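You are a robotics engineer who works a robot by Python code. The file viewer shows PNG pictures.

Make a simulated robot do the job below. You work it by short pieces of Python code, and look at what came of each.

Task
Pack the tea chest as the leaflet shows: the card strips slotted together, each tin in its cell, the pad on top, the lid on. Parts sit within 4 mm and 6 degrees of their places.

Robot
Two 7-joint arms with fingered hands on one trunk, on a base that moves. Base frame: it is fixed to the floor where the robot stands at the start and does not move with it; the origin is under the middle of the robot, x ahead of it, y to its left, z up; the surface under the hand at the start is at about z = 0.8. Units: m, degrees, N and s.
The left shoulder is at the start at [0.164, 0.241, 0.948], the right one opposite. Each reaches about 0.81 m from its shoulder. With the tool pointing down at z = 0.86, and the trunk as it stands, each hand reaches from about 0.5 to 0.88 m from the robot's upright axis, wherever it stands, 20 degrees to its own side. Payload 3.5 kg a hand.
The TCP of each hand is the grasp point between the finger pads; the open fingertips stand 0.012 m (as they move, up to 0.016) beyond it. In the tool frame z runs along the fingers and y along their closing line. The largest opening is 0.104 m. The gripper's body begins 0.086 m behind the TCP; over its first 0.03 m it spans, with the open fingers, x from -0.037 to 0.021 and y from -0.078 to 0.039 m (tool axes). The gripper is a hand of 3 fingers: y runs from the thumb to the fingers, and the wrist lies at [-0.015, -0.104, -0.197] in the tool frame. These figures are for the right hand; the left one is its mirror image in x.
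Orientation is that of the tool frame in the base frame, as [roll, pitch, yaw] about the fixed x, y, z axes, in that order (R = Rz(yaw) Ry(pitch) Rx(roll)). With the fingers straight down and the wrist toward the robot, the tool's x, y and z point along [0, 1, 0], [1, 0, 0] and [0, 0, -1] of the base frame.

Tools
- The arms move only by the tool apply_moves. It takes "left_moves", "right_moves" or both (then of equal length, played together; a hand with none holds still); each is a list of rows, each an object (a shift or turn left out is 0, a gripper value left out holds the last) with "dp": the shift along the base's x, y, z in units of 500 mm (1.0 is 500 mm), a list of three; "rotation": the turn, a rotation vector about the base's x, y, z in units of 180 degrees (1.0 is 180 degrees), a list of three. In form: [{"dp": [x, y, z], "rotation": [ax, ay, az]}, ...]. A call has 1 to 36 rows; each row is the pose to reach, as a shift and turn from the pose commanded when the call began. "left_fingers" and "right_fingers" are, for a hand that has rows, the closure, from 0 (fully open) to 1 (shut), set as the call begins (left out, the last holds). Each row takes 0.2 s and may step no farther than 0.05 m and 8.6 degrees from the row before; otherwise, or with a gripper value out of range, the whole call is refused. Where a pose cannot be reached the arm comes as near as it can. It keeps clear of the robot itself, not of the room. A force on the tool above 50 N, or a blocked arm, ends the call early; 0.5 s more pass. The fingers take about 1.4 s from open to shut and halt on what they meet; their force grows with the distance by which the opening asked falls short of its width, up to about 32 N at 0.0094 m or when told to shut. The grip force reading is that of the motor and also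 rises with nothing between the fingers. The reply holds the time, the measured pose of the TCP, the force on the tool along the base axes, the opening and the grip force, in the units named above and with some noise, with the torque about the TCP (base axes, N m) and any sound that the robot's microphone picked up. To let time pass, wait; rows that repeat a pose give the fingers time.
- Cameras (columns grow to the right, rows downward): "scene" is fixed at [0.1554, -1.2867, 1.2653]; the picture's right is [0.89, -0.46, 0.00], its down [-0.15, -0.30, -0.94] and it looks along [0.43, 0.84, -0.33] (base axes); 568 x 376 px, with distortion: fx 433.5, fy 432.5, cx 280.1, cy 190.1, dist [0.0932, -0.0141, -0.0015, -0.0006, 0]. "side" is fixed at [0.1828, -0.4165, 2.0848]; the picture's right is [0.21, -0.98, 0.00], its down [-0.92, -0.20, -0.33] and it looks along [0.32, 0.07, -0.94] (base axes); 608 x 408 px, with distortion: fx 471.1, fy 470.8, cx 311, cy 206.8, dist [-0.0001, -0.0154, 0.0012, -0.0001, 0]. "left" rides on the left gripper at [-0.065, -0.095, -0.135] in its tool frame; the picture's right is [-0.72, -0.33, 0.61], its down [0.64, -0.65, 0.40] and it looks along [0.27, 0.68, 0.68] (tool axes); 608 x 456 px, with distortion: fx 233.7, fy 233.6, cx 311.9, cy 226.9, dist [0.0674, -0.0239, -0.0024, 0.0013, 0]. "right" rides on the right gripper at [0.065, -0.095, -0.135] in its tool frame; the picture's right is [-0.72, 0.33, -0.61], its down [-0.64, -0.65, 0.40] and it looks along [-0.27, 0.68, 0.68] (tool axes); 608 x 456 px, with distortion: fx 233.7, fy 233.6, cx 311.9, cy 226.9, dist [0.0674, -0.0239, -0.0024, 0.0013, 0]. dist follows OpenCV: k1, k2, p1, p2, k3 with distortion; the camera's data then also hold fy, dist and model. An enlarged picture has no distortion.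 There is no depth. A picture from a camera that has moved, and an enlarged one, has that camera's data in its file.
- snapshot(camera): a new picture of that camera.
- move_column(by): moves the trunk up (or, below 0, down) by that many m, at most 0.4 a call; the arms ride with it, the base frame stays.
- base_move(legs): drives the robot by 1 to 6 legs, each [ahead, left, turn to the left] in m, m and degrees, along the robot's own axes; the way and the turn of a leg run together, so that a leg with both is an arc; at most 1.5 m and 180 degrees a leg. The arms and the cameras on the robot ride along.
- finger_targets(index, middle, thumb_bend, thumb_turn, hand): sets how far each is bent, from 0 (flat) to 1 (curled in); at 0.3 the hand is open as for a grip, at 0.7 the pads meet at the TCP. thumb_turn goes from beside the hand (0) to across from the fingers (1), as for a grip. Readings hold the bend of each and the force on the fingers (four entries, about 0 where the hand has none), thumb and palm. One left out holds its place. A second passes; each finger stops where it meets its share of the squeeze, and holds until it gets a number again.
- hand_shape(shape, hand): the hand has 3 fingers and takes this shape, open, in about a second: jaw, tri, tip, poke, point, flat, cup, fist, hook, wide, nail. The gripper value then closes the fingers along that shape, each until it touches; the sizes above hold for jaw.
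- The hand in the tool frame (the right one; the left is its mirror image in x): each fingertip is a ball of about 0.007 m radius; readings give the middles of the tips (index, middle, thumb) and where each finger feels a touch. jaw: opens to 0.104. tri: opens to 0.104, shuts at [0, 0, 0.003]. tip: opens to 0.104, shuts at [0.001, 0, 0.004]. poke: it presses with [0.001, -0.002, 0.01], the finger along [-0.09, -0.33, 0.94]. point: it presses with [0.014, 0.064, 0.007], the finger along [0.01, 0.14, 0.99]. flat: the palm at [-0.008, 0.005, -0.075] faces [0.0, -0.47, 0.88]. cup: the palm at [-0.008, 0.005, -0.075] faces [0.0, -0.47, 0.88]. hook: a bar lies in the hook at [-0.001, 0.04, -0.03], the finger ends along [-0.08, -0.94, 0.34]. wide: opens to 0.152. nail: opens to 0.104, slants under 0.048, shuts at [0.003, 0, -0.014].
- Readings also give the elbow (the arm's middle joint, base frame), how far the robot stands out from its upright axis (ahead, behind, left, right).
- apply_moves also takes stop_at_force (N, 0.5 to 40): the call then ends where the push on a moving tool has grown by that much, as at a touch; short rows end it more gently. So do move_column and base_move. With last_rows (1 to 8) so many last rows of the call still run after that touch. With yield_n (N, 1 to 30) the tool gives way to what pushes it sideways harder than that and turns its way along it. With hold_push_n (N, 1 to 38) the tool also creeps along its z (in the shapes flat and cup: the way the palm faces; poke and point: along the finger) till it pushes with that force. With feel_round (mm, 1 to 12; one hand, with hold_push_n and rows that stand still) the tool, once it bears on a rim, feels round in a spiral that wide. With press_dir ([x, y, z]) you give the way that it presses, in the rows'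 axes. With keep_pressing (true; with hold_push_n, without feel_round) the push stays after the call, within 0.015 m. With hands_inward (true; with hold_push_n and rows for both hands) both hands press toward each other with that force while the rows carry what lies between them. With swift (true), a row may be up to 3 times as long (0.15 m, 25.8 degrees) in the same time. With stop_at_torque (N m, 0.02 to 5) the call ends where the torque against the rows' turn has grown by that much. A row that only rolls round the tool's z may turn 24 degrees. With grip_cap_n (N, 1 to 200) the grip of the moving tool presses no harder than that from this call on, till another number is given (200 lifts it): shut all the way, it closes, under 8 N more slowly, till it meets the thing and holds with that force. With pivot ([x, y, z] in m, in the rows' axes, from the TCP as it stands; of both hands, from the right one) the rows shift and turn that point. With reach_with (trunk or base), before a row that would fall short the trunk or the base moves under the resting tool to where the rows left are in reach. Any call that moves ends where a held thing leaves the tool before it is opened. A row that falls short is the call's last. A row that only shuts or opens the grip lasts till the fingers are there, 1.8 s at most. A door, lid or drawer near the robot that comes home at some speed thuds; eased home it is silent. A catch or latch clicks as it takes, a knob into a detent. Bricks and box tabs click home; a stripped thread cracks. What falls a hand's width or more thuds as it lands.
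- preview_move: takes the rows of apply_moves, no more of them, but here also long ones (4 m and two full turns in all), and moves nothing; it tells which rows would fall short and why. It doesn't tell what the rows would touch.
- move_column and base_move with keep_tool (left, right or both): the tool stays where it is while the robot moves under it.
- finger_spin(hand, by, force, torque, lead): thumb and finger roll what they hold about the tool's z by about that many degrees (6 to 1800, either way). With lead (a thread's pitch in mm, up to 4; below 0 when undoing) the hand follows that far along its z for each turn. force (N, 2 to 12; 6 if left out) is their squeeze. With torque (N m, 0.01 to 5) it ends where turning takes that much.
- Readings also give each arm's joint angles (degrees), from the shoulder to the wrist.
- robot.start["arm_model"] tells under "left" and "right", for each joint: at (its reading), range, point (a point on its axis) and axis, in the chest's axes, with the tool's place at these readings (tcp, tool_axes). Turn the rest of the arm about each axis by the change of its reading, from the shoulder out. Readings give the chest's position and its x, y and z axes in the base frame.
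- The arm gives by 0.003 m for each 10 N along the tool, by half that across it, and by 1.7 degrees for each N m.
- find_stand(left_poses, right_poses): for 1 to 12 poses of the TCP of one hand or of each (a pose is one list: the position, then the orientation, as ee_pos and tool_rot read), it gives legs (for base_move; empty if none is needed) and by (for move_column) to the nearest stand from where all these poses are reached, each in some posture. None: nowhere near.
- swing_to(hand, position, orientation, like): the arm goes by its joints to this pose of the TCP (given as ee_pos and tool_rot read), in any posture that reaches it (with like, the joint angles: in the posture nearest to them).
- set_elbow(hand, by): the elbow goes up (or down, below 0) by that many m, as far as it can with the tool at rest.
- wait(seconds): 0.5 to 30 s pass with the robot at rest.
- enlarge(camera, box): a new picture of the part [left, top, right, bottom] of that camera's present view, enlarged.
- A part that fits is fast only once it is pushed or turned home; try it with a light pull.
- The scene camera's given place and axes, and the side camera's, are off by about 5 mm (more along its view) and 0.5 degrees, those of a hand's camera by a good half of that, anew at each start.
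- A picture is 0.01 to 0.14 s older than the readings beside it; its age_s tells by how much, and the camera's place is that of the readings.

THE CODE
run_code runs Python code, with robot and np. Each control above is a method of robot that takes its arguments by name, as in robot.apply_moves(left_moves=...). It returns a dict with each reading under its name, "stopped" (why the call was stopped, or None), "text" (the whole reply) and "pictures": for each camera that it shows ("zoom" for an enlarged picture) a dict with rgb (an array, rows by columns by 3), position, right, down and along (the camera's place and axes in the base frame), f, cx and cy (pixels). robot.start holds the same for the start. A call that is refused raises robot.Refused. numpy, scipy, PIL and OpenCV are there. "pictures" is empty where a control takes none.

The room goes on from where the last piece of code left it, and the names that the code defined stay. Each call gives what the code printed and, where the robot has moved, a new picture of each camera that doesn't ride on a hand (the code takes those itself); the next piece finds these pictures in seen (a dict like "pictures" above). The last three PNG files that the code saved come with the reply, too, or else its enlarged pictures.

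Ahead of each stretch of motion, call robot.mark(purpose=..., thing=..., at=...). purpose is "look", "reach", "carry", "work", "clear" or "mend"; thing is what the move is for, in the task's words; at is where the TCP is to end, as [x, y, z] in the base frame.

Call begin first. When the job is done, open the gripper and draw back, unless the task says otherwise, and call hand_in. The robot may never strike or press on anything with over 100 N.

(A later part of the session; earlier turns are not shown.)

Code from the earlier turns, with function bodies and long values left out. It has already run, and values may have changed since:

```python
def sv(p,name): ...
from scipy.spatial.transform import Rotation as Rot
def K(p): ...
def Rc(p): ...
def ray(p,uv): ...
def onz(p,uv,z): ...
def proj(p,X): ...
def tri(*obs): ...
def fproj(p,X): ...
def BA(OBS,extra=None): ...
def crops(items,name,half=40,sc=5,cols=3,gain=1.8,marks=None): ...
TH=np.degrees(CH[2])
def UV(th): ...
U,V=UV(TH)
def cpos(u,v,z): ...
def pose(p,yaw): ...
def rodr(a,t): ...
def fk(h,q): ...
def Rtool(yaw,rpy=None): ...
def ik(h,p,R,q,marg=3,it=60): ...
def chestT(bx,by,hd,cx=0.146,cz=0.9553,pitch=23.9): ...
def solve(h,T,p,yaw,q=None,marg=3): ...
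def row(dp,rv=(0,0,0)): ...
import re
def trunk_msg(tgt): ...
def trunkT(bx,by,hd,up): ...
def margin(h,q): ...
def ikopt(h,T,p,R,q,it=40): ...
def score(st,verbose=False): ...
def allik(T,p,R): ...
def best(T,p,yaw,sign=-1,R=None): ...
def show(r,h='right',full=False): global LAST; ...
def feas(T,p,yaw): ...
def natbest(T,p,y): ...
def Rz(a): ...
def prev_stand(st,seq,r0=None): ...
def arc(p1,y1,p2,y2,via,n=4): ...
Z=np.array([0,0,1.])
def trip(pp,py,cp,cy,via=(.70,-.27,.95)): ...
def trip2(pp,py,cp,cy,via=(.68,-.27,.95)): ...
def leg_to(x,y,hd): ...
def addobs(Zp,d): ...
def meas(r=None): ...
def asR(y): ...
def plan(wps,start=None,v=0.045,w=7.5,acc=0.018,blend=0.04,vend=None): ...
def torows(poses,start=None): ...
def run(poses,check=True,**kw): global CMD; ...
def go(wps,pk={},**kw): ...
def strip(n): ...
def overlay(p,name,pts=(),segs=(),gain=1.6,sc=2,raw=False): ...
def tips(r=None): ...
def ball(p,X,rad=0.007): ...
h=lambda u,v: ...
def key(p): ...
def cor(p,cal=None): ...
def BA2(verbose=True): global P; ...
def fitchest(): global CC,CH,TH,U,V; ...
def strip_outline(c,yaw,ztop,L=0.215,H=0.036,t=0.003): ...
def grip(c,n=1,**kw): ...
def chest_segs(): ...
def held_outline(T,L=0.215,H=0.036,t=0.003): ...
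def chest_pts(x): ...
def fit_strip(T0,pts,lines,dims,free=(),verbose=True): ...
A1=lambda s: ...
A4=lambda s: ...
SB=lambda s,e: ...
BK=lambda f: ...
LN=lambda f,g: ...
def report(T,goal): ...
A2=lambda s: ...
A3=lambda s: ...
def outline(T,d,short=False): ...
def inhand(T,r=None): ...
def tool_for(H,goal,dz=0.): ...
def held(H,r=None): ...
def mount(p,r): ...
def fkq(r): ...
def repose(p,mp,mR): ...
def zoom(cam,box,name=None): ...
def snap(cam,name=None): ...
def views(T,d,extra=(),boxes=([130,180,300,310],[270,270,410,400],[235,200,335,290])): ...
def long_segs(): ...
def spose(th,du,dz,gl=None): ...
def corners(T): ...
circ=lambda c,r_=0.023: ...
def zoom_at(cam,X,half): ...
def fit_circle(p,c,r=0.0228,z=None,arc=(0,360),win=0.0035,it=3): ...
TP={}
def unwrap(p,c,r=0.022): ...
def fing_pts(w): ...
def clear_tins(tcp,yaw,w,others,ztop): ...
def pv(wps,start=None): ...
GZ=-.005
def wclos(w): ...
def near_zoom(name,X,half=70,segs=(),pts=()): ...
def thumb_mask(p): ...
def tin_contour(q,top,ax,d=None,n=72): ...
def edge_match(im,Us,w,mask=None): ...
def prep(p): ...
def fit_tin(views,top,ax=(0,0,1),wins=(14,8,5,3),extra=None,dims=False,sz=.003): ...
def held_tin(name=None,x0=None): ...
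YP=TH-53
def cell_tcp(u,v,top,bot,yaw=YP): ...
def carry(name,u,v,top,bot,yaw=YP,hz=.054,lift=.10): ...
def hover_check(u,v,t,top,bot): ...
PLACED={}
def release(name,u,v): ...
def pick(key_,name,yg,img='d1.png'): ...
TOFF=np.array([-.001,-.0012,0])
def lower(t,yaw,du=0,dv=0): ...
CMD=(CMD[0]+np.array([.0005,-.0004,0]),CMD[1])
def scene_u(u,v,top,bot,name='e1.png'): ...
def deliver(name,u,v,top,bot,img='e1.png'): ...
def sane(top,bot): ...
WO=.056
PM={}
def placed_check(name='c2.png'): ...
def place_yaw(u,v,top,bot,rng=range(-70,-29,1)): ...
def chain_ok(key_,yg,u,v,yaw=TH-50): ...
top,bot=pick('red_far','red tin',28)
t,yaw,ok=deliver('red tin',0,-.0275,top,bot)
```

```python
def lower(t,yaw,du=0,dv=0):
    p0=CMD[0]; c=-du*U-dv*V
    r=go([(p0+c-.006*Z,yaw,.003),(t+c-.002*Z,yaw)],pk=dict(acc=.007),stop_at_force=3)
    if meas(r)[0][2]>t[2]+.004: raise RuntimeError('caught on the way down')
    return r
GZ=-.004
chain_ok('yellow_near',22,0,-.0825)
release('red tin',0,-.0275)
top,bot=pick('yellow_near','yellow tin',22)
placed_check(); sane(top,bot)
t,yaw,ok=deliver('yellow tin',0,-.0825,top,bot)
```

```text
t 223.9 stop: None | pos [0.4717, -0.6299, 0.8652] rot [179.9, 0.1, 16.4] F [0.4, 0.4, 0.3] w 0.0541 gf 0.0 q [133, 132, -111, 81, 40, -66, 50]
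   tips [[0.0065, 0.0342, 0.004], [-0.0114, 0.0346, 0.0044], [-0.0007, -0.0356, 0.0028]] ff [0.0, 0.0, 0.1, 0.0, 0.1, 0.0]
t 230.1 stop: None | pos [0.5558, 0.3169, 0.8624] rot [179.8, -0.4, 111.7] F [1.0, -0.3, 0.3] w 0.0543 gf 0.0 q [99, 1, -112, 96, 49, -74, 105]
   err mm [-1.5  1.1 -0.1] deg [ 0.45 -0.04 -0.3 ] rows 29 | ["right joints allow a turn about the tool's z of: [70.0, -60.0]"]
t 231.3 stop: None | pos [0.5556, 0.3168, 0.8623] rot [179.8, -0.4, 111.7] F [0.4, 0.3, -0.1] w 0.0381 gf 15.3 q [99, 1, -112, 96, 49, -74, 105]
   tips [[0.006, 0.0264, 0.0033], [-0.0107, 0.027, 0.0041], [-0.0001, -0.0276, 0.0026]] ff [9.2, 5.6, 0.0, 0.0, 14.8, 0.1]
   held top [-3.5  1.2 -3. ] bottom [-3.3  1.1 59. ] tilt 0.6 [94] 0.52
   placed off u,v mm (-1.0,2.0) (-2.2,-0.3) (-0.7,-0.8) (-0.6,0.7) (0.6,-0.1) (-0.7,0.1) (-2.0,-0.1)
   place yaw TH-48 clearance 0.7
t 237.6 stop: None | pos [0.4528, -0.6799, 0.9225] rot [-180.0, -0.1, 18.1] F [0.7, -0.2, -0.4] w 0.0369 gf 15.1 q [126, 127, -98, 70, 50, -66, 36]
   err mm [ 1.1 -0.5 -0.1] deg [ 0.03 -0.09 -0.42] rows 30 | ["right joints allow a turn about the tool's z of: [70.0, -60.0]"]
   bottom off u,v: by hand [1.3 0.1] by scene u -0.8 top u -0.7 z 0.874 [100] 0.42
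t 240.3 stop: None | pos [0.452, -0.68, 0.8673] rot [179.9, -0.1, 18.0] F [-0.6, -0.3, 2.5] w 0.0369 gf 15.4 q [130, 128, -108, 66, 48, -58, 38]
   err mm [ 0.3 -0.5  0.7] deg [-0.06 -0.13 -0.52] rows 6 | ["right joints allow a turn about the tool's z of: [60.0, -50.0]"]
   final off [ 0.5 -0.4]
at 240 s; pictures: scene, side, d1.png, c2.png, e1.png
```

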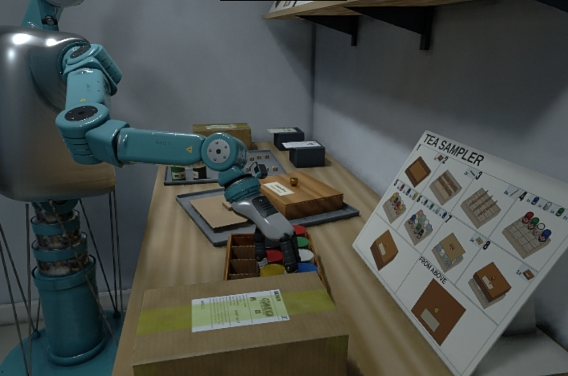

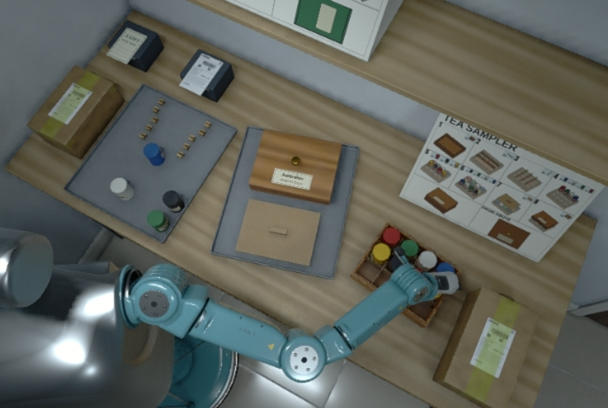

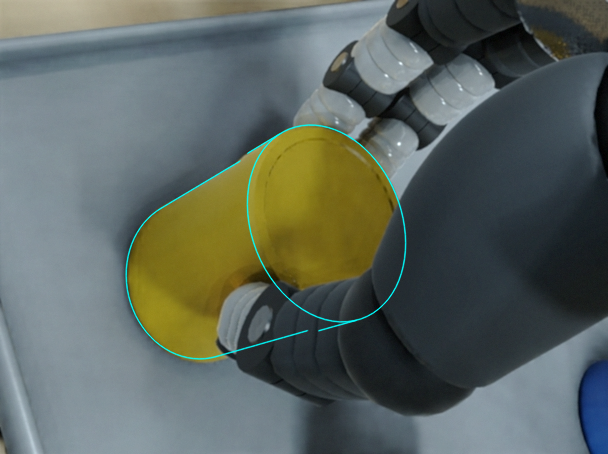

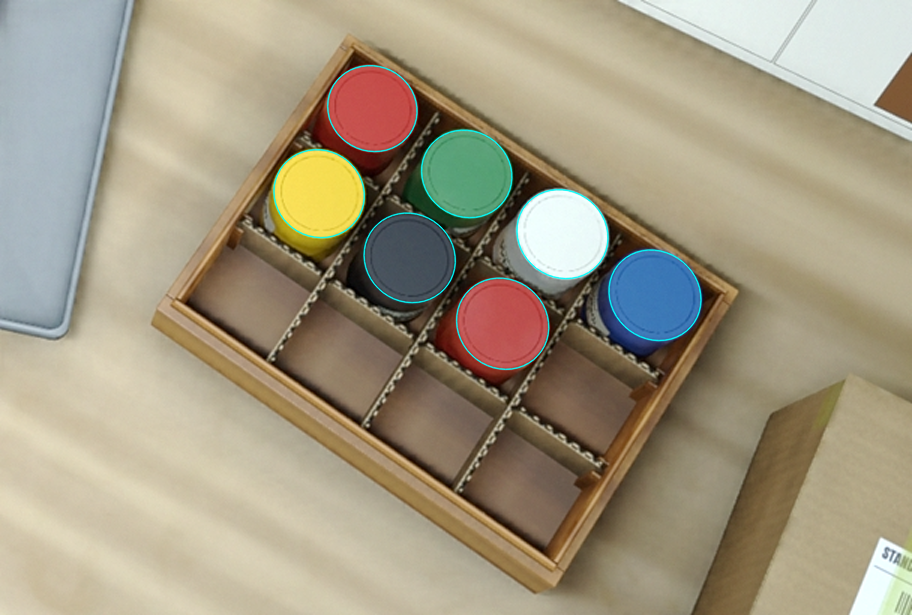

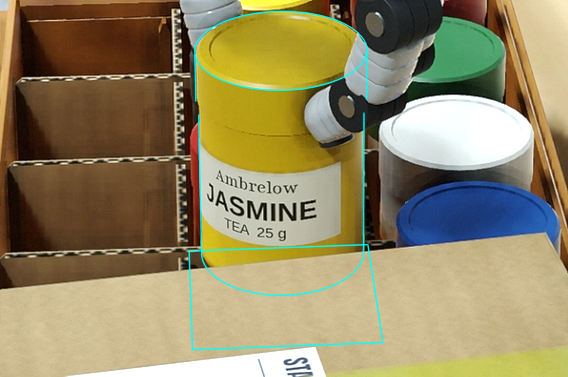

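```python
chain_ok('blue_mid',15,-.055,.0825,TH-60)
release('yellow tin',0,-.0825)
top,bot=pick('blue_mid','blue tin',15)
placed_check(); sane(top,bot)
t,yaw,ok=deliver('blue tin',-.055,.0825,top,bot)
```

```text
t 241.6 stop: None | pos [0.4529, -0.679, 0.8661] rot [-180.0, -0.1, 18.0] F [0.3, 0.2, 1.0] w 0.0557 gf 0.1 q [130, 128, -108, 66, 48, -58, 38]
   tips [[0.0057, 0.0347, 0.0041], [-0.0105, 0.0367, 0.0044], [0.0001, -0.0359, 0.0024]] ff [0.1, 0.2, 0.0, 0.1, 0.0, 0.1]
t 247.3 stop: None | pos [0.6731, 0.1662, 0.862] rot [179.9, -0.2, 104.6] F [0.1, -0.5, 1.0] w 0.0566 gf 0.1 q [101, 29, -115, 104, 45, -65, 97]
   err mm [ 0.8 -0.2 -0.5] deg [ 0.22 -0.05 -0.4 ] rows 27 | ["right joints allow a turn about the tool's z of: [120.0, -50.0]"]
t 248.8 stop: None | pos [0.6731, 0.1661, 0.8618] rot [179.9, -0.2, 104.5] F [-0.2, 0.3, -0.6] w 0.0387 gf 10.5 q [101, 29, -115, 104, 45, -65, 97]
   tips [[0.0056, 0.0248, 0.0049], [-0.0115, 0.0253, 0.0038], [0.0005, -0.0288, 0.003]] ff [6.4, 3.9, 0.1, 0.0, 9.8, 0.0]
   held top [-1.2 -1.2 -3.7] bottom [-0.5 -1.  58.3] tilt 0.9 [96] 0.51
   placed off u,v mm (-1.0,2.0) (-2.2,-0.3) (-0.7,-0.8) (-0.5,0.8) (0.6,-0.2) (-0.4,0.1) (-2.0,-0.1) (-0.7,0.4)
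   place yaw TH-70 clearance 4.6
t 253.9 stop: None | pos [0.4659, -0.5088, 0.921] rot [-180.0, 0.1, -3.9] F [0.9, -0.8, -0.9] w 0.0393 gf 10.8 q [113, 131, -105, 114, 43, -94, 95]
   err mm [ 1.1  0.7 -0.9] deg [ 0.01  0.1  -0.42] rows 23 | ["right joints allow a turn about the tool's z of: [100.0, -230.0]"]
   bottom off u,v: by hand [0.9 1. ] by scene u -1.4 top u -1.0 z 0.8675 [130] 0.71
t 257.1 stop: stopped in row 6 (right hand): the force on the tool changed by as much as was asked; the commanded pose now lies on the row's line, as far along as the tool got | pos [0.4652, -0.5101, 0.8665] rot [-179.9, 0.1, -3.9] F [0.0, 0.0, 1.6] w 0.0387 gf 10.5 q [115, 130, -116, 110, 39, -87, 99]
   err mm [0.3 0.1 0.6] deg [ 0.11  0.09 -0.42] rows 6 | ["right joints allow a turn about the tool's z of: [100.0, -70.0]", "stopped in row 6 (right hand): the force on the tool changed by as much as was asked; the commanded pose now lies on the row's line, as far along as the tool got"]
   final off [ 0.4 -0.4]
at 257 s; pictures: scene, side, d1.png, c2.png, e1.png
```

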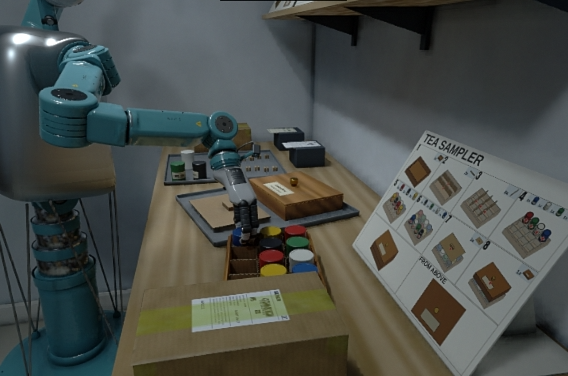

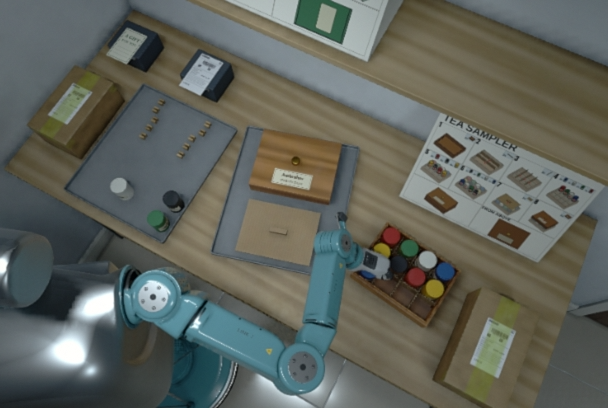

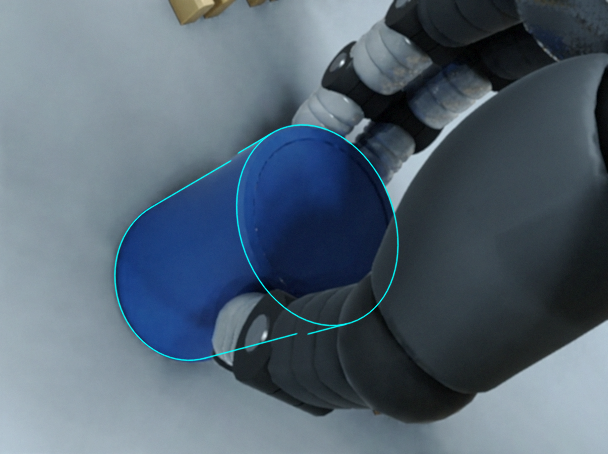

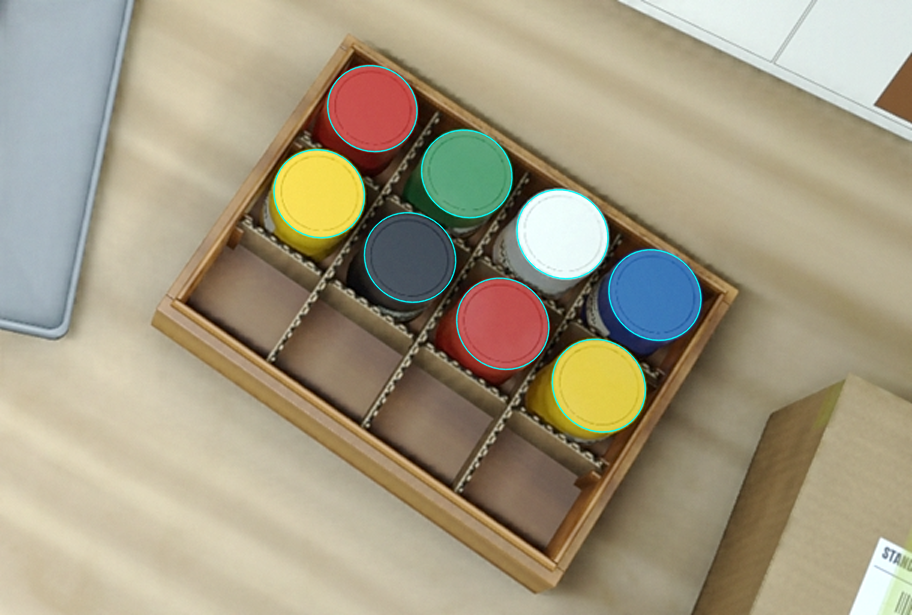

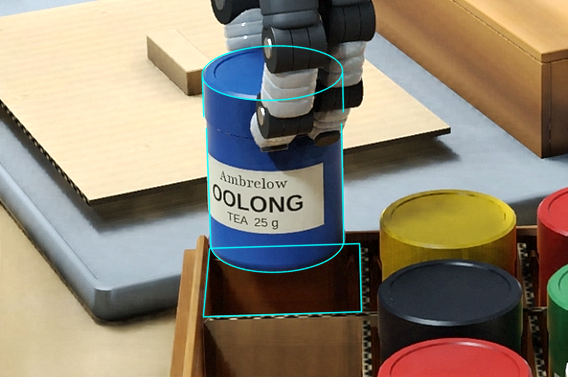

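```python
CMD=(CMD[0],Rtool(yaw))
chain_ok('white_near',15,-.055,.0275)
release('blue tin',-.055,.0825)
top,bot=pick('white_near','white tin',15)
placed_check(); sane(top,bot)
t,yaw,ok=deliver('white tin',-.055,.0275,top,bot)
```

```text
t 258.5 stop: None | pos [0.4652, -0.5103, 0.8662] rot [-179.9, 0.1, -3.9] F [0.5, 0.8, 0.8] w 0.0551 gf 0.0 q [115, 130, -116, 110, 39, -87, 99]
   tips [[0.0056, 0.0348, 0.0039], [-0.0111, 0.0342, 0.0035], [-0.0004, -0.0363, 0.0031]] ff [0.1, 0.0, 0.0, 0.0, 0.1, 0.0]
t 263.7 stop: None | pos [0.549, 0.2203, 0.8617] rot [179.9, -0.2, 105.0] F [0.2, 0.0, -0.2] w 0.0563 gf 0.2 q [98, 15, -113, 116, 43, -83, 115]
   err mm [ 0.3 -0.7 -0.8] deg [ 0.22 -0.04 -0.  ] rows 24 | ["right joints allow a turn about the tool's z of: [80.0, -70.0]"]
t 265.1 stop: None | pos [0.5493, 0.2203, 0.862] rot [179.9, -0.2, 105.0] F [0.2, 0.5, 0.1] w 0.0389 gf 15.2 q [98, 15, -113, 116, 43, -83, 115]
   tips [[0.006, 0.0265, 0.0043], [-0.0108, 0.0253, 0.0044], [0.0002, -0.0275, 0.0024]] ff [9.9, 4.8, 0.0, 0.1, 14.2, 0.1]
   held top [-2.2  0.6 -2.9] bottom [-1.9  0.4 59.1] tilt 0.6 [91] 0.51
   placed off u,v mm (-1.0,1.9) (-2.2,-0.4) (-0.8,-0.8) (-0.6,0.8) (0.6,-0.2) (-0.4,0.0) (-2.0,-0.2) (-0.8,0.4) (-1.7,-1.0)
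   place yaw TH-48 clearance 1.8
t 270.5 stop: None | pos [0.4435, -0.5579, 0.9223] rot [179.9, -0.1, 18.3] F [-0.6, -0.1, -0.3] w 0.0375 gf 15.0 q [119, 141, -101, 107, 44, -76, 58]
   err mm [-0.5 -0.2 -0.4] deg [-0.06 -0.13 -0.22] rows 25 | ["right joints allow a turn about the tool's z of: [140.0, -130.0]"]
   bottom off u,v: by hand [-0.1 -0.3] by scene u -2.3 top u -0.4 z 0.8685 [132] 0.42
t 273.2 stop: None | pos [0.4443, -0.5578, 0.8669] rot [179.8, 0.0, 18.3] F [-0.9, 0.1, 2.4] w 0.0375 gf 15.3 q [118, 141, -111, 104, 40, -67, 64]
   err mm [-0.3  0.   0.2] deg [-0.19 -0.06 -0.22] rows 6 | ["right joints allow a turn about the tool's z of: [120.0, -130.0]"]
   final off [ 0.4 -0.1]
at 273 s; pictures: scene, side, d1.png, c2.png, e1.png
```

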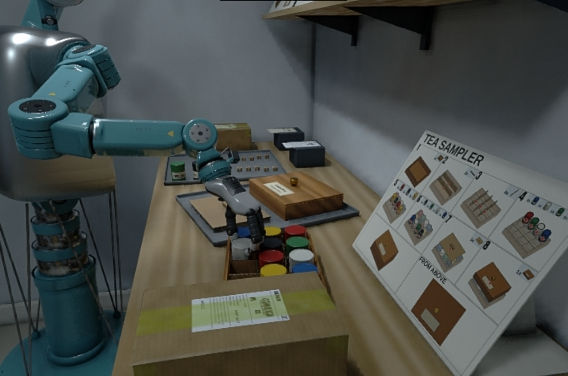

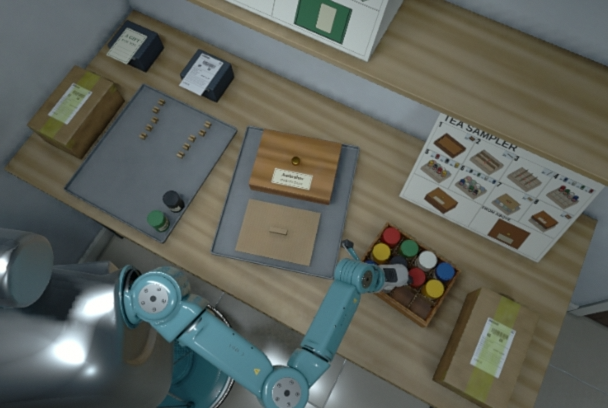

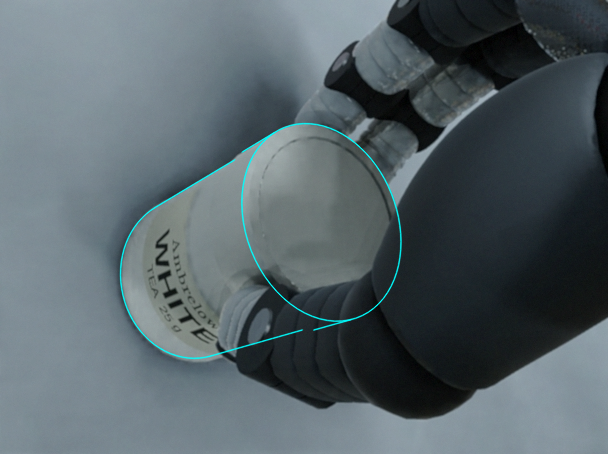

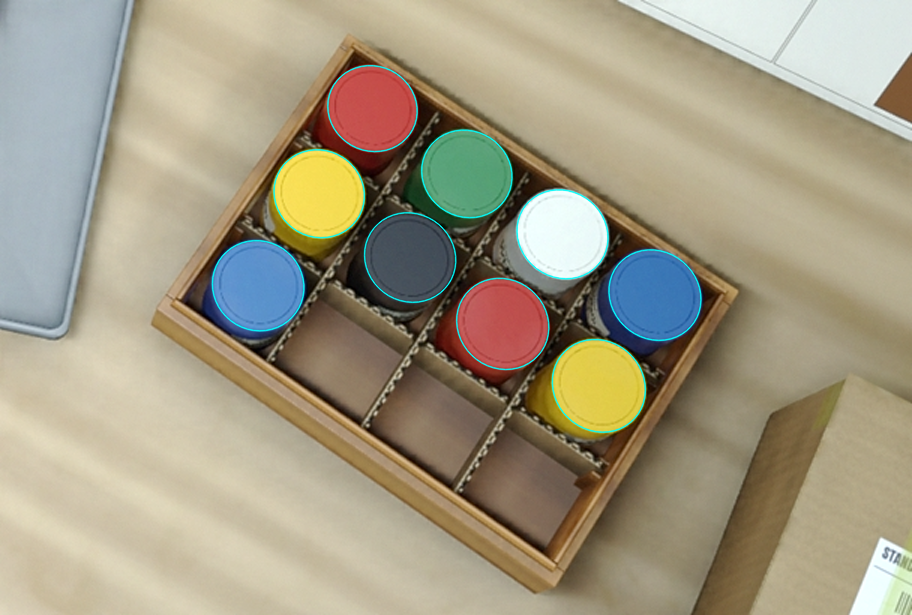

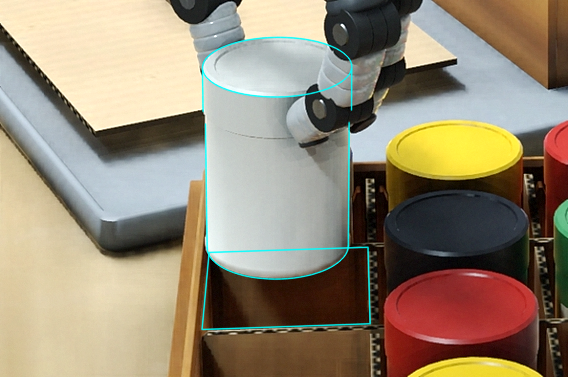

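```python
gn=TP['green_near']+[0,0,-.004]; br=TP['black_r']+[0,0,-.004]
poses={'gn':(gn,40),'gn+':(gn+.1*Z,40),'br':(br,10),'br+':(br+.1*Z,10),'c11':(cpos(-.055,-.0275,.867),TH-49),'c11+':(cpos(-.055,-.0275,.967),TH-49),'c12':(cpos(-.055,-.0825,.867),TH-49),
 'pad':(np.array([.528,-.2435,.826]),0),'pad+':(np.array([.528,-.2435,.91]),0),'padP':(cpos(0,0,.883),TH),'padP+':(cpos(0,0,.93),TH),'lid':(np.array([.728,-.248,.866]),-20),'lidP':(cpos(0,0,.907),TH-20),'lidP+':(cpos(0,0,.97),TH-20)}
print(' '*30,*[f'{k:>6s}' for k in poses])
def trunk(dz):  # chest x, z, pitch against the rise from here (from the two heights seen so far, upright at the end)
    return dict(cx=max(.055-dz*.41,-.0),cz=1.176+dz,pitch=max(8.76-dz*68.6,0))
for bx,by,hd,dz in [(.117,.103,18,0),(.117,.103,18,.08),(.117,.103,18,.12),(.117,.103,18,.15),(.14,.03,18,0),(.10,.02,18,0),(.06,0,18,0),(.10,-.02,10,0),(.05,-.03,10,0),(.03,0,5,0),(.03,.05,10,0),(.02,.07,18,0)]:
    T=chestT(bx,by,hd,**trunk(dz))
    print(f'{bx:5.2f} {by:5.2f} {hd:3d} {dz:5.2f}'.ljust(30),*[f'{natbest(T,p,y)[0]:6.0f}' for p,y in poses.values()])
```

```text
gn    gn+     br    br+    c11   c11+    c12    pad   pad+   padP  padP+    lid   lidP  lidP+
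 0.12  0.10  18  0.00              20     17     31     28     26     30    -99     21     16     33     35     40     27     28
 0.12  0.10  18  0.08              34     26     43     38      8     26    -99     36     27     18     26     22     11     21
 0.12  0.10  18  0.12              42     32     44     41    -99     20    -99     46     34    -99     16    -99    -99     12
 0.12  0.10  18  0.15              44     36     47     42    -99     14    -99     52     39    -99      4    -99    -99    -99
 0.14  0.03  18  0.00              30     28     39     36     29     21     32     13      7     31     28     40     31     29
 0.10  0.02  18  0.00              37     35     41     38     33     27     36     21     15     37     34     41     37     34
 0.06  0.00  18  0.00              35     35     38     37     37     31     39     30     25     43     39     25     43     38
 0.10 -0.02  10  0.00              20     21     24     25     40     34     40     28     23     46     42     31     45     38
 0.05 -0.03  10  0.00              18     19     19     20     48     39     47     40     35     48     42    -99     45     39
 0.03  0.00   5  0.00              16     17     14     15     40     39     36     42     37     38     31    -99     35     28
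 0.03  0.05  10  0.00              33     34     34     34     31     35      6     44     36     28     31    -99     21     22
 0.02  0.07  18  0.00              40     38     40     37     16     22    -99     41     34     16     20    -99      3      6
at 273 s; pictures: none, as the robot has not moved
```

```python
ST=(.075,.01,18)
c11=cpos(-.055,-.0275,.867); c12=cpos(-.055,-.0825,.867); yc=TH-49; here=CMD[0]
for yg in (40,50):
    print(yg,prev_stand(ST,[(here+.065*Z,yc),([.60,-.26,.945],-15),(gn+.075*Z,yg),(gn,yg),(gn+.1*Z,yg),([.60,-.28,.975],-15),(c11+.1*Z,yc),(c11,yc)]))
print(prev_stand(ST,[(here+.065*Z,yc),([.60,-.28,.945],-30),(br+.075*Z,10),(br,10),(br+.1*Z,10),([.60,-.30,.975],-30),(c12+.1*Z,yc),(c12,yc)]))
pd=np.array([.528,-.2435,.826]); ld=np.array([.728,-.248,.866])
print(prev_stand(ST,[(here+.065*Z,yc),(pd+.08*Z,0),(pd,0),(pd+.09*Z,0),(cpos(0,0,.92),TH),(cpos(0,0,.883),TH),(cpos(0,0,.94),TH),(ld+.06*Z,-20),(ld,-20),(ld+.1*Z,-20),(cpos(0,0,.97),TH-20),(cpos(0,0,.907),TH-20)]))
print([ (y,round(1000*clear_tins(gn,y,.058,[TP['black_r']],.8665))) for y in range(20,61,5)], leg_to(*ST))
```

```text
40 right hand would fall short: row 6 (row 6: joint 4 at its end (1 is at the shoulder); short by 0.244 m and 35.0 degrees; another posture of the arm reaches the last pose; with reach_with the robot looks for a place from which the rows are in reach)
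50 right hand would fall short: row 6 (row 6: joint 4 at its end (1 is at the shoulder); short by 0.232 m and 38.0 degrees; another posture of the arm reaches the last pose; with reach_with the robot looks for a place from which the rows are in reach)
every row is in reach
right hand would fall short: row 2, 4, 5 (row 2: joint 4 at its end (1 is at the shoulder); short by 0.134 m and 29.0 degrees; another posture of the arm reaches the last pose; with reach_with the robot looks for a place from which the rows are in reach)
[(20, 4), (25, 8), (30, 11), (35, 15), (40, 18), (45, 21), (50, 24), (55, 28), (60, 31)] [-0.06874715811345859, -0.0753435349006345, 0.0]
at 273 s; pictures: scene, side
```

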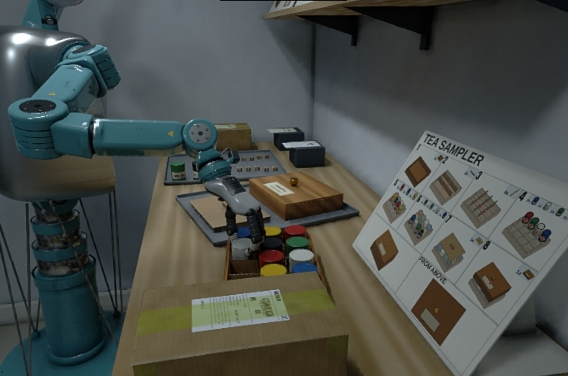

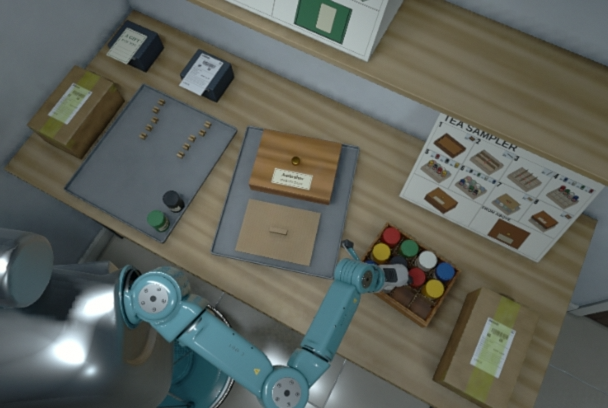

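```python
def short(s): 
    m=re.search(r'short: (row [\d, ]+)\(row \d+: (joint [\d, ]+)?',s); return 'ok' if 'every row' in s else (m.group(1)+(m.group(2) or '') if m else s[:60])
seqs=[[(here+.065*Z,yc),([.62,-.28,.945],-20),(gn+.075*Z,35),(gn,35),(gn+.1*Z,35),([.62,-.28,.96],-20),(c11+.1*Z,yc),(c11,yc)],
 [(here+.065*Z,yc),([.62,-.28,.945],-30),(br+.075*Z,10),(br,10),(br+.1*Z,10),([.62,-.30,.96],-30),(c12+.1*Z,yc),(c12,yc)],
 [(here+.065*Z,yc),([.55,-.42,.92],-40),(pd+.05*Z,0),(pd,0),(pd+.07*Z,0),([.54,-.42,.91],-12),(cpos(0,0,.915),TH),(cpos(0,0,.883),TH)],
 [(here+.065*Z,yc),(cpos(0,0,.94),TH),(ld+.06*Z,-20),(ld,-20),(ld+.1*Z,-20),(cpos(0,0,.97),TH-20),(cpos(0,0,.907),TH-20)]]
for st in [(.075,.01,18),(.06,0,18),(.05,.02,18),(.04,.0,18),(.05,-.02,20),(.06,.02,14),(.07,.02,22),(.04,-.02,24)]:
    print(st,[short(prev_stand(st,s)) for s in seqs])
```

```text
(0.075, 0.01, 18) ['ok', 'ok', 'row 5 joint 4 ', 'ok']
(0.06, 0, 18) ['ok', 'ok', 'ok', 'ok']
(0.05, 0.02, 18) ['ok', 'ok', 'ok', 'ok']
(0.04, 0.0, 18) ['ok', 'ok', 'ok', 'ok']
(0.05, -0.02, 20) ['ok', 'ok', 'ok', 'ok']
(0.06, 0.02, 14) ['ok', 'ok', 'ok', 'ok']
(0.07, 0.02, 22) ['row 3, 6 joint 4 ', 'ok', 'row 5 joint 4 ', 'ok']
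(0.04, -0.02, 24) ['ok', 'ok', 'ok', 'ok']
at 273 s; pictures: scene, side
```

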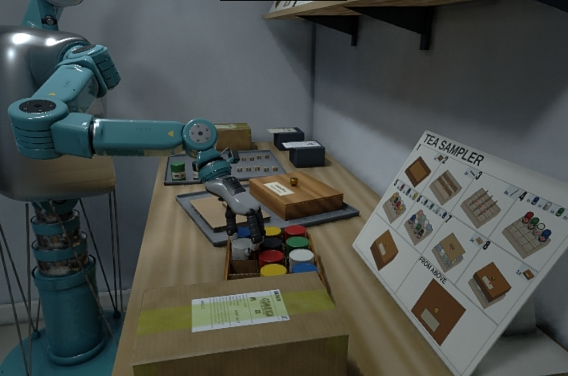

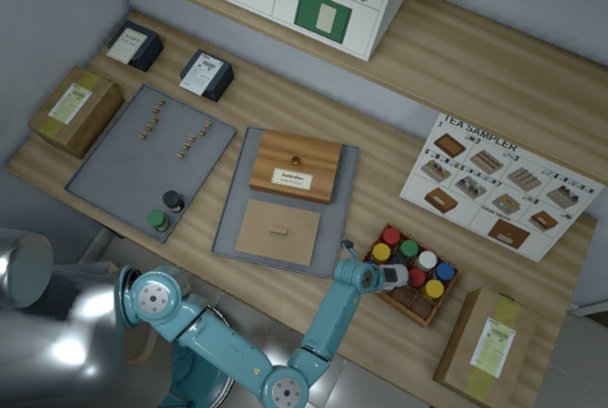

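```python
ST=(.05,.005,18)
release('white tin',-.055,.0275)
p0,R0=CMD
r=go([(p0+.06*Z,R0)],pk=dict(acc=.012))
robot.mark(purpose='reach',thing='green tin',at=[float(x) for x in gn])
r=robot.base_move(legs=[leg_to(*ST)],keep_tool='right'); show(r); print(r['robot x, y, heading'],r['chest position'])
mp,mR=meas(); print(np.round((mp-CMD[0])*1000,1),np.round(np.degrees(Rot.from_matrix(mR@CMD[1].T).as_rotvec()),2))
```

```text
t 274.4 stop: None | pos [0.4438, -0.5591, 0.8676] rot [179.9, -0.1, 18.3] F [0.2, 0.2, -0.1] w 0.0554 gf 0.0 q [119, 141, -111, 104, 40, -67, 64]
   tips [[0.0063, 0.0351, 0.0041], [-0.011, 0.0349, 0.0043], [0.0004, -0.0357, 0.0033]] ff [0.0, 0.0, 0.1, 0.1, 0.0, 0.1]
t 275.9 stop: None | pos [0.4439, -0.5588, 0.9271] rot [179.9, -0.1, 18.3] F [0.2, 0.7, -0.2] w 0.0559 gf 0.2 q [113, 140, -100, 107, 47, -74, 62]
   err mm [-0.7 -1.   0.4] deg [-0.06 -0.13 -0.22] rows 5 | ["right joints allow a turn about the tool's z of: [140.0, -130.0]"]
t 278.9 stop: None | pos [0.4493, -0.5589, 0.9274] rot [179.9, 0.1, 18.7] F [0.5, 1.5, 0.6] w 0.0559 gf 0.1 q [116, 130, -106, 121, 42, -87, 82]
[0.0494, 0.007, 18.6] [0.1016, 0.0225, 1.1774]
[ 4.7 -1.1  0.7] [-0.13  0.06  0.18]
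at 279 s; pictures: scene, side
```

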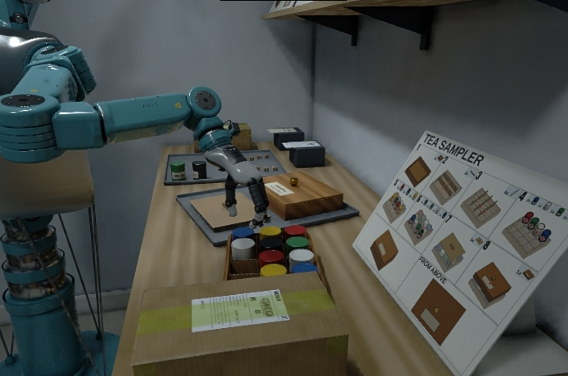

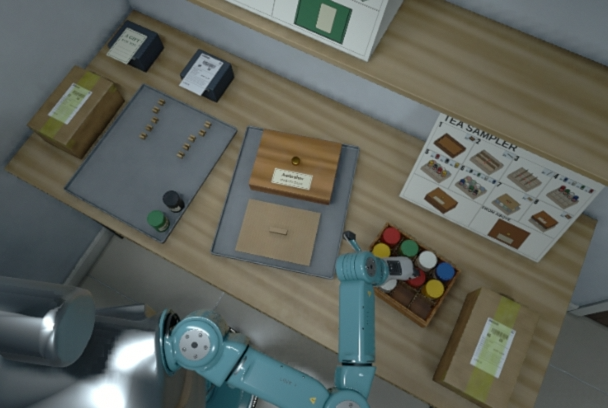

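```python
CMD=(np.array([.4497,-.5584,.9272]),Rtool(18.95-90))
def pick(key_,name,yg,img='d1.png',first=.065,**kw):
    p0,R0=CMD; y0=np.degrees(np.arctan2(R0[1,1],R0[0,1]))
    g=TP[key_]+TOFF+[0,0,GZ]+Rtool(yg)@np.array([.0015,-.0005,0])
    robot.mark(purpose='reach',thing=name,at=[float(x) for x in g])
    via=np.array([.63,-.28,.94])
    r=go(([(p0+first*Z,R0,.035)] if first else [])+[(via,(y0+yg)/2,.25),(g+.07*Z,yg,.035),(g,yg)],pk=dict(acc=.011,vend=.004),**kw)
    if r['stopped'] or np.linalg.norm(r['right_ft_force'])>2.5: raise RuntimeError('touch on the way down')
    r=grip(.75,n=2,grip_cap_n=15)
    if not .034<r['right_grip_width']<.044: raise RuntimeError('grip width')
    return held_tin(img,x0=np.array([-.002,.0005,-.0035]))
def carry(name,u,v,top,bot,yaw=YP,hz=.054,lift=.095):
    p0,R0=CMD; y0=np.degrees(np.arctan2(R0[1,1],R0[0,1])); t=cell_tcp(u,v,top,bot,yaw)
    robot.mark(purpose='carry',thing=name,at=[float(x) for x in t])
    via=np.array([.63,-.29,.965])
    r=go([(p0+lift*Z,R0,.025),(via,(y0+yaw)/2,.25),(t+.098*Z,yaw,.028),(t+hz*Z,yaw)],pk=dict(acc=.011))
    return t
top,bot=pick('green_near','green tin',38,first=0,right_fingers=wclos(.064))
placed_check(); sane(top,bot)
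t,yaw,ok=deliver('green tin',-.055,-.0275,top,bot)
```

```text
t 283.8 stop: None | pos [0.4764, 0.0876, 0.8621] rot [179.9, -0.2, 127.6] F [0.5, 0.1, -0.1] w 0.0636 gf 0.0 q [99, 29, -116, 126, 35, -68, 95]
   err mm [-1.3 -1.3 -0.4] deg [ 0.22  0.04 -0.4 ] rows 22 | ["right joints allow a turn about the tool's z of: [100.0, -50.0]"]
t 285.1 stop: None | pos [0.4762, 0.0875, 0.8622] rot [179.8, -0.2, 127.6] F [0.5, -1.2, 0.7] w 0.0382 gf 10.7 q [99, 29, -116, 126, 35, -68, 95]
   tips [[0.0051, 0.0249, 0.0042], [-0.0109, 0.0259, 0.0041], [0.002, -0.0279, 0.0035]] ff [7.1, 4.7, 0.1, 0.1, 12.4, 0.0]
   held top [-3.1 -0.2 -2.8] bottom [-3.  -0.9 59.2] tilt 0.6 [92] 0.37
   placed off u,v mm (-1.0,2.0) (-2.1,-0.3) (-0.8,-0.8) (-0.6,0.8) (0.6,-0.2) (-0.4,0.3) (-2.1,-0.2) (-0.7,0.4) (-1.6,-0.9) (-0.7,-0.4)
   place yaw TH-50 clearance 0.7
t 290.2 stop: None | pos [0.421, -0.6087, 0.9228] rot [179.8, 0.2, 16.1] F [-0.3, -0.3, -0.2] w 0.0379 gf 10.2 q [121, 135, -106, 114, 40, -85, 72]
   err mm [-2.4  0.3  0. ] deg [-0.25  0.14 -0.42] rows 24 | ["right joints allow a turn about the tool's z of: [120.0, -210.0]"]
   bottom off u,v: by hand [-2.5 -0.7] by scene u -3.2 top u -2.5 z 0.8655 [127] 0.55
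t 293.3 stop: stopped in row 6 (right hand): the force on the tool changed by as much as was asked; the commanded pose now lies on the row's line, as far along as the tool got | pos [0.4238, -0.6093, 0.868] rot [179.7, 0.2, 16.2] F [0.2, 0.7, 0.5] w 0.0379 gf 12.2 q [123, 136, -116, 110, 35, -78, 75]
   err mm [-1.5  0.   1.2] deg [-0.34  0.11 -0.32] rows 6 | ["right joints allow a turn about the tool's z of: [120.0, -160.0]", "stopped in row 6 (right hand): the force on the tool changed by as much as was asked; the commanded pose now lies on the row's line, as far along as the tool got"]
   final off [ 0.6 -0.4]
at 293 s; pictures: scene, side, d1.png, c2.png, e1.png
```

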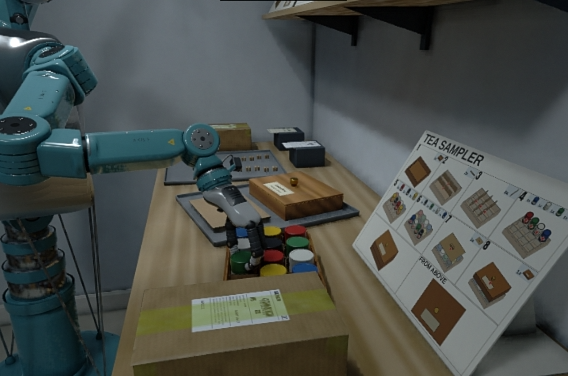

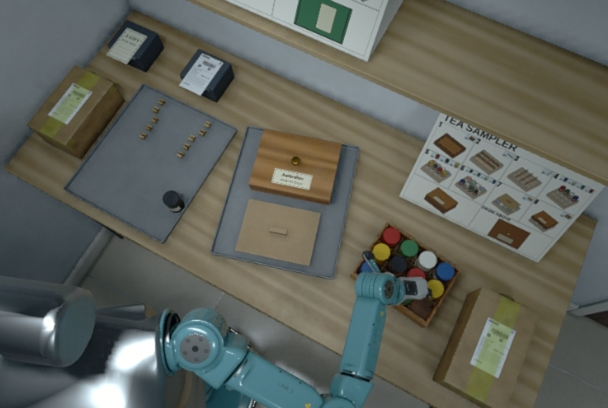

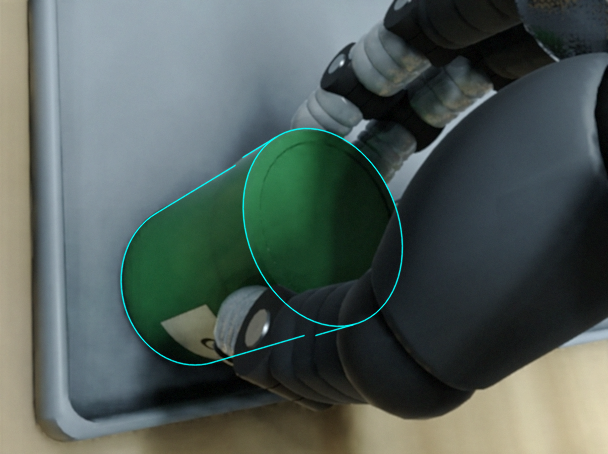

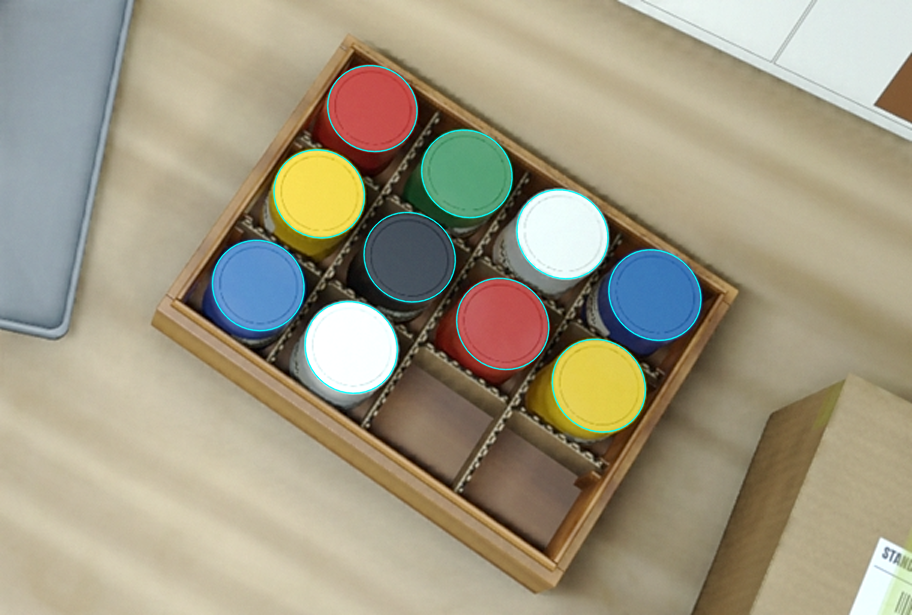

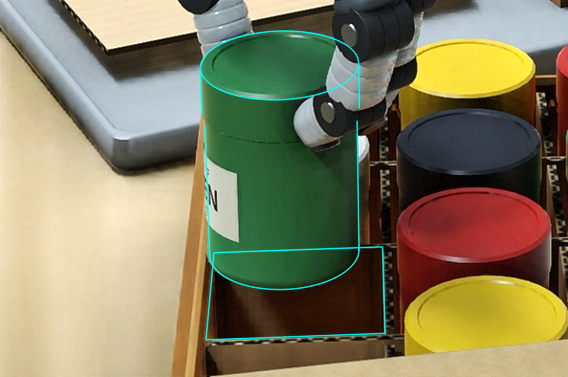

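```python
CMD=(CMD[0],Rtool(yaw)); WO=.055
release('green tin',-.055,-.0275)
top,bot=pick('black_r','black tin',10)
placed_check()
T_=np.array(LAST['right_fingertips']); print(T_)
```

```text
t 294.5 stop: None | pos [0.4237, -0.6093, 0.868] rot [179.7, 0.2, 16.1] F [0.1, 0.0, 0.2] w 0.0541 gf 0.1 q [123, 136, -116, 110, 35, -78, 75]
   tips [[0.006, 0.0343, 0.0046], [-0.0109, 0.0341, 0.004], [-0.0001, -0.0361, 0.003]] ff [0.0, 0.0, 0.1, 0.1, 0.1, 0.1]
t 299.6 stop: None | pos [0.5446, 0.0662, 0.8632] rot [179.9, 0.1, 99.9] F [0.3, -0.2, 0.2] w 0.0542 gf 0.1 q [102, 26, -116, 116, 44, -77, 112]
   err mm [1.5 0.4 0.7] deg [-0.08 -0.12 -0.1 ] rows 23 | ["right joints allow a turn about the tool's z of: [90.0, -60.0]"]
t 300.9 stop: None | pos [0.5445, 0.0664, 0.8635] rot [179.9, 0.1, 99.9] F [-0.1, -0.5, -0.7] w 0.039 gf 15.0 q [102, 26, -116, 116, 44, -77, 112]
   tips [[0.0063, 0.0271, 0.0044], [-0.0116, 0.0272, 0.0034], [0.0003, -0.0273, 0.0036]] ff [8.7, 5.1, 0.1, 0.1, 13.7, 0.0]
   held top [-4.   2.7 -0.7] bottom [-1.3  0.9 61.2] tilt 2.9 [96] 0.71
   placed off u,v mm (-1.0,2.0) (-2.1,-0.3) (-0.8,-0.8) (-0.6,0.7) (0.6,-0.2) (-0.6,0.6) (-2.1,-0.1) (-0.7,0.4) (-1.7,-1.0) (-0.7,-0.4) (-0.8,-0.3)
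[[ 0.0063  0.0271  0.0044]
 [-0.0116  0.0272  0.0034]
 [ 0.0003 -0.0273  0.0036]]
at 301 s; pictures: scene, side, d1.png, c2.png
```

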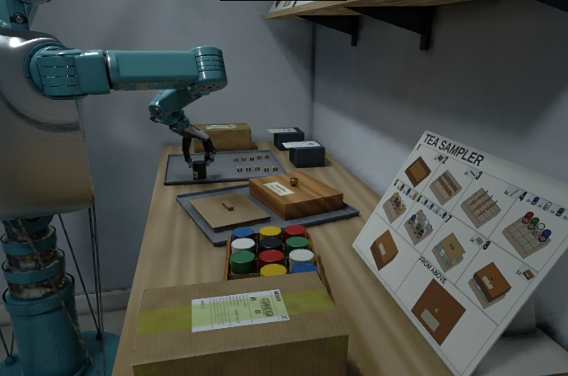

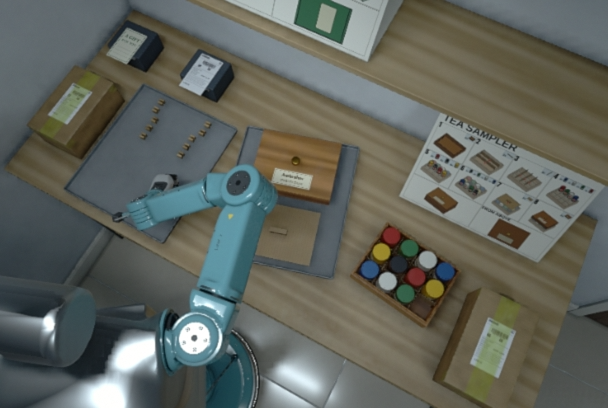

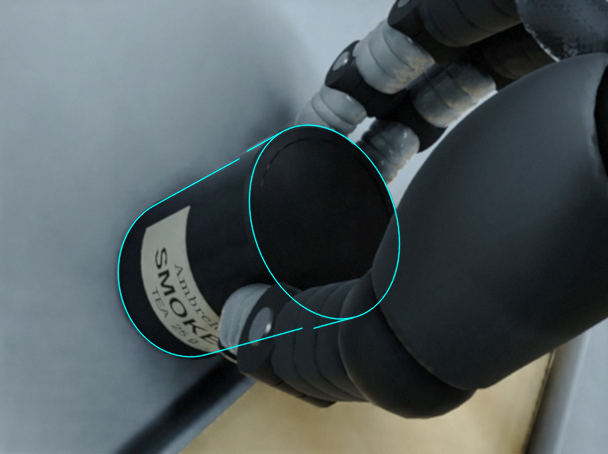

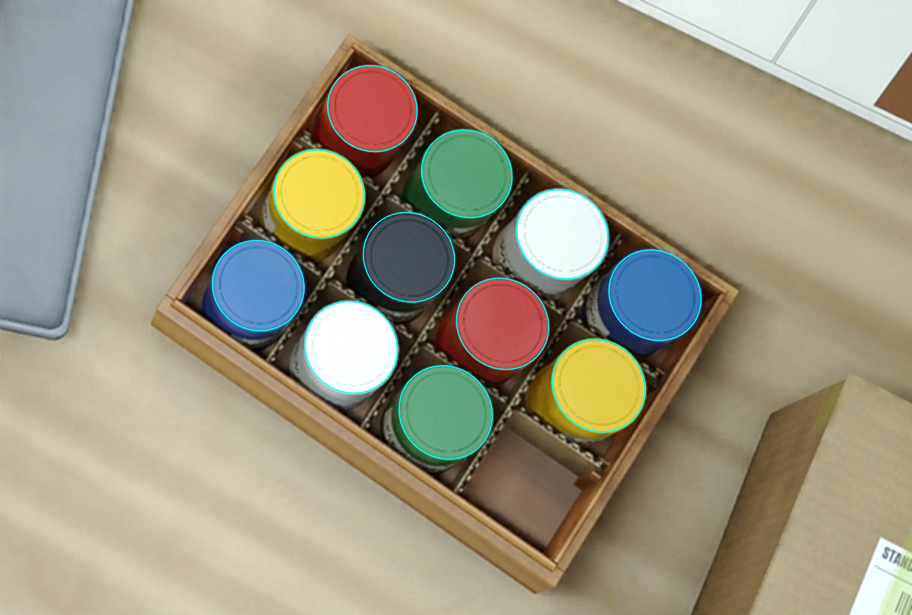

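```python
top=np.array([-.0016,.0005,-.0028]); bot=np.array([-.0012,.0004,.0592])
t,yaw,ok=deliver('black tin',-.055,-.0825,top,bot)
hover_check(-.055,-.0825,t,top,bot)
```

```text
place yaw TH-49 clearance 3.1
t 306.1 stop: None | pos [0.4, -0.6579, 0.9233] rot [-180.0, 0.1, 17.2] F [0.0, 0.9, -1.3] w 0.0388 gf 15.0 q [123, 138, -102, 105, 42, -80, 59]
   err mm [0.5 0.9 0.5] deg [-0.03  0.1  -0.32] rows 24 | ["right joints allow a turn about the tool's z of: [130.0, -130.0]"]
   bottom off u,v: by hand [0.  1.1] by scene u -0.8 top u -0.5 z 0.8696 [95] 0.72
t 308.9 stop: None | pos [0.3999, -0.6601, 0.8682] rot [179.9, 0.0, 17.2] F [1.2, -0.3, 2.3] w 0.0388 gf 15.0 q [127, 139, -111, 101, 37, -73, 61]
   err mm [ 0.4 -0.5  1.4] deg [-0.1  -0.03 -0.32] rows 6 | ["right joints allow a turn about the tool's z of: [100.0, -120.0]"]
   final off [ 0.8 -1.1]
   bottom off (u,v) mm [ 1. -1.] z 0.809
at 309 s; pictures: scene, side, e1.png, e2.png
```

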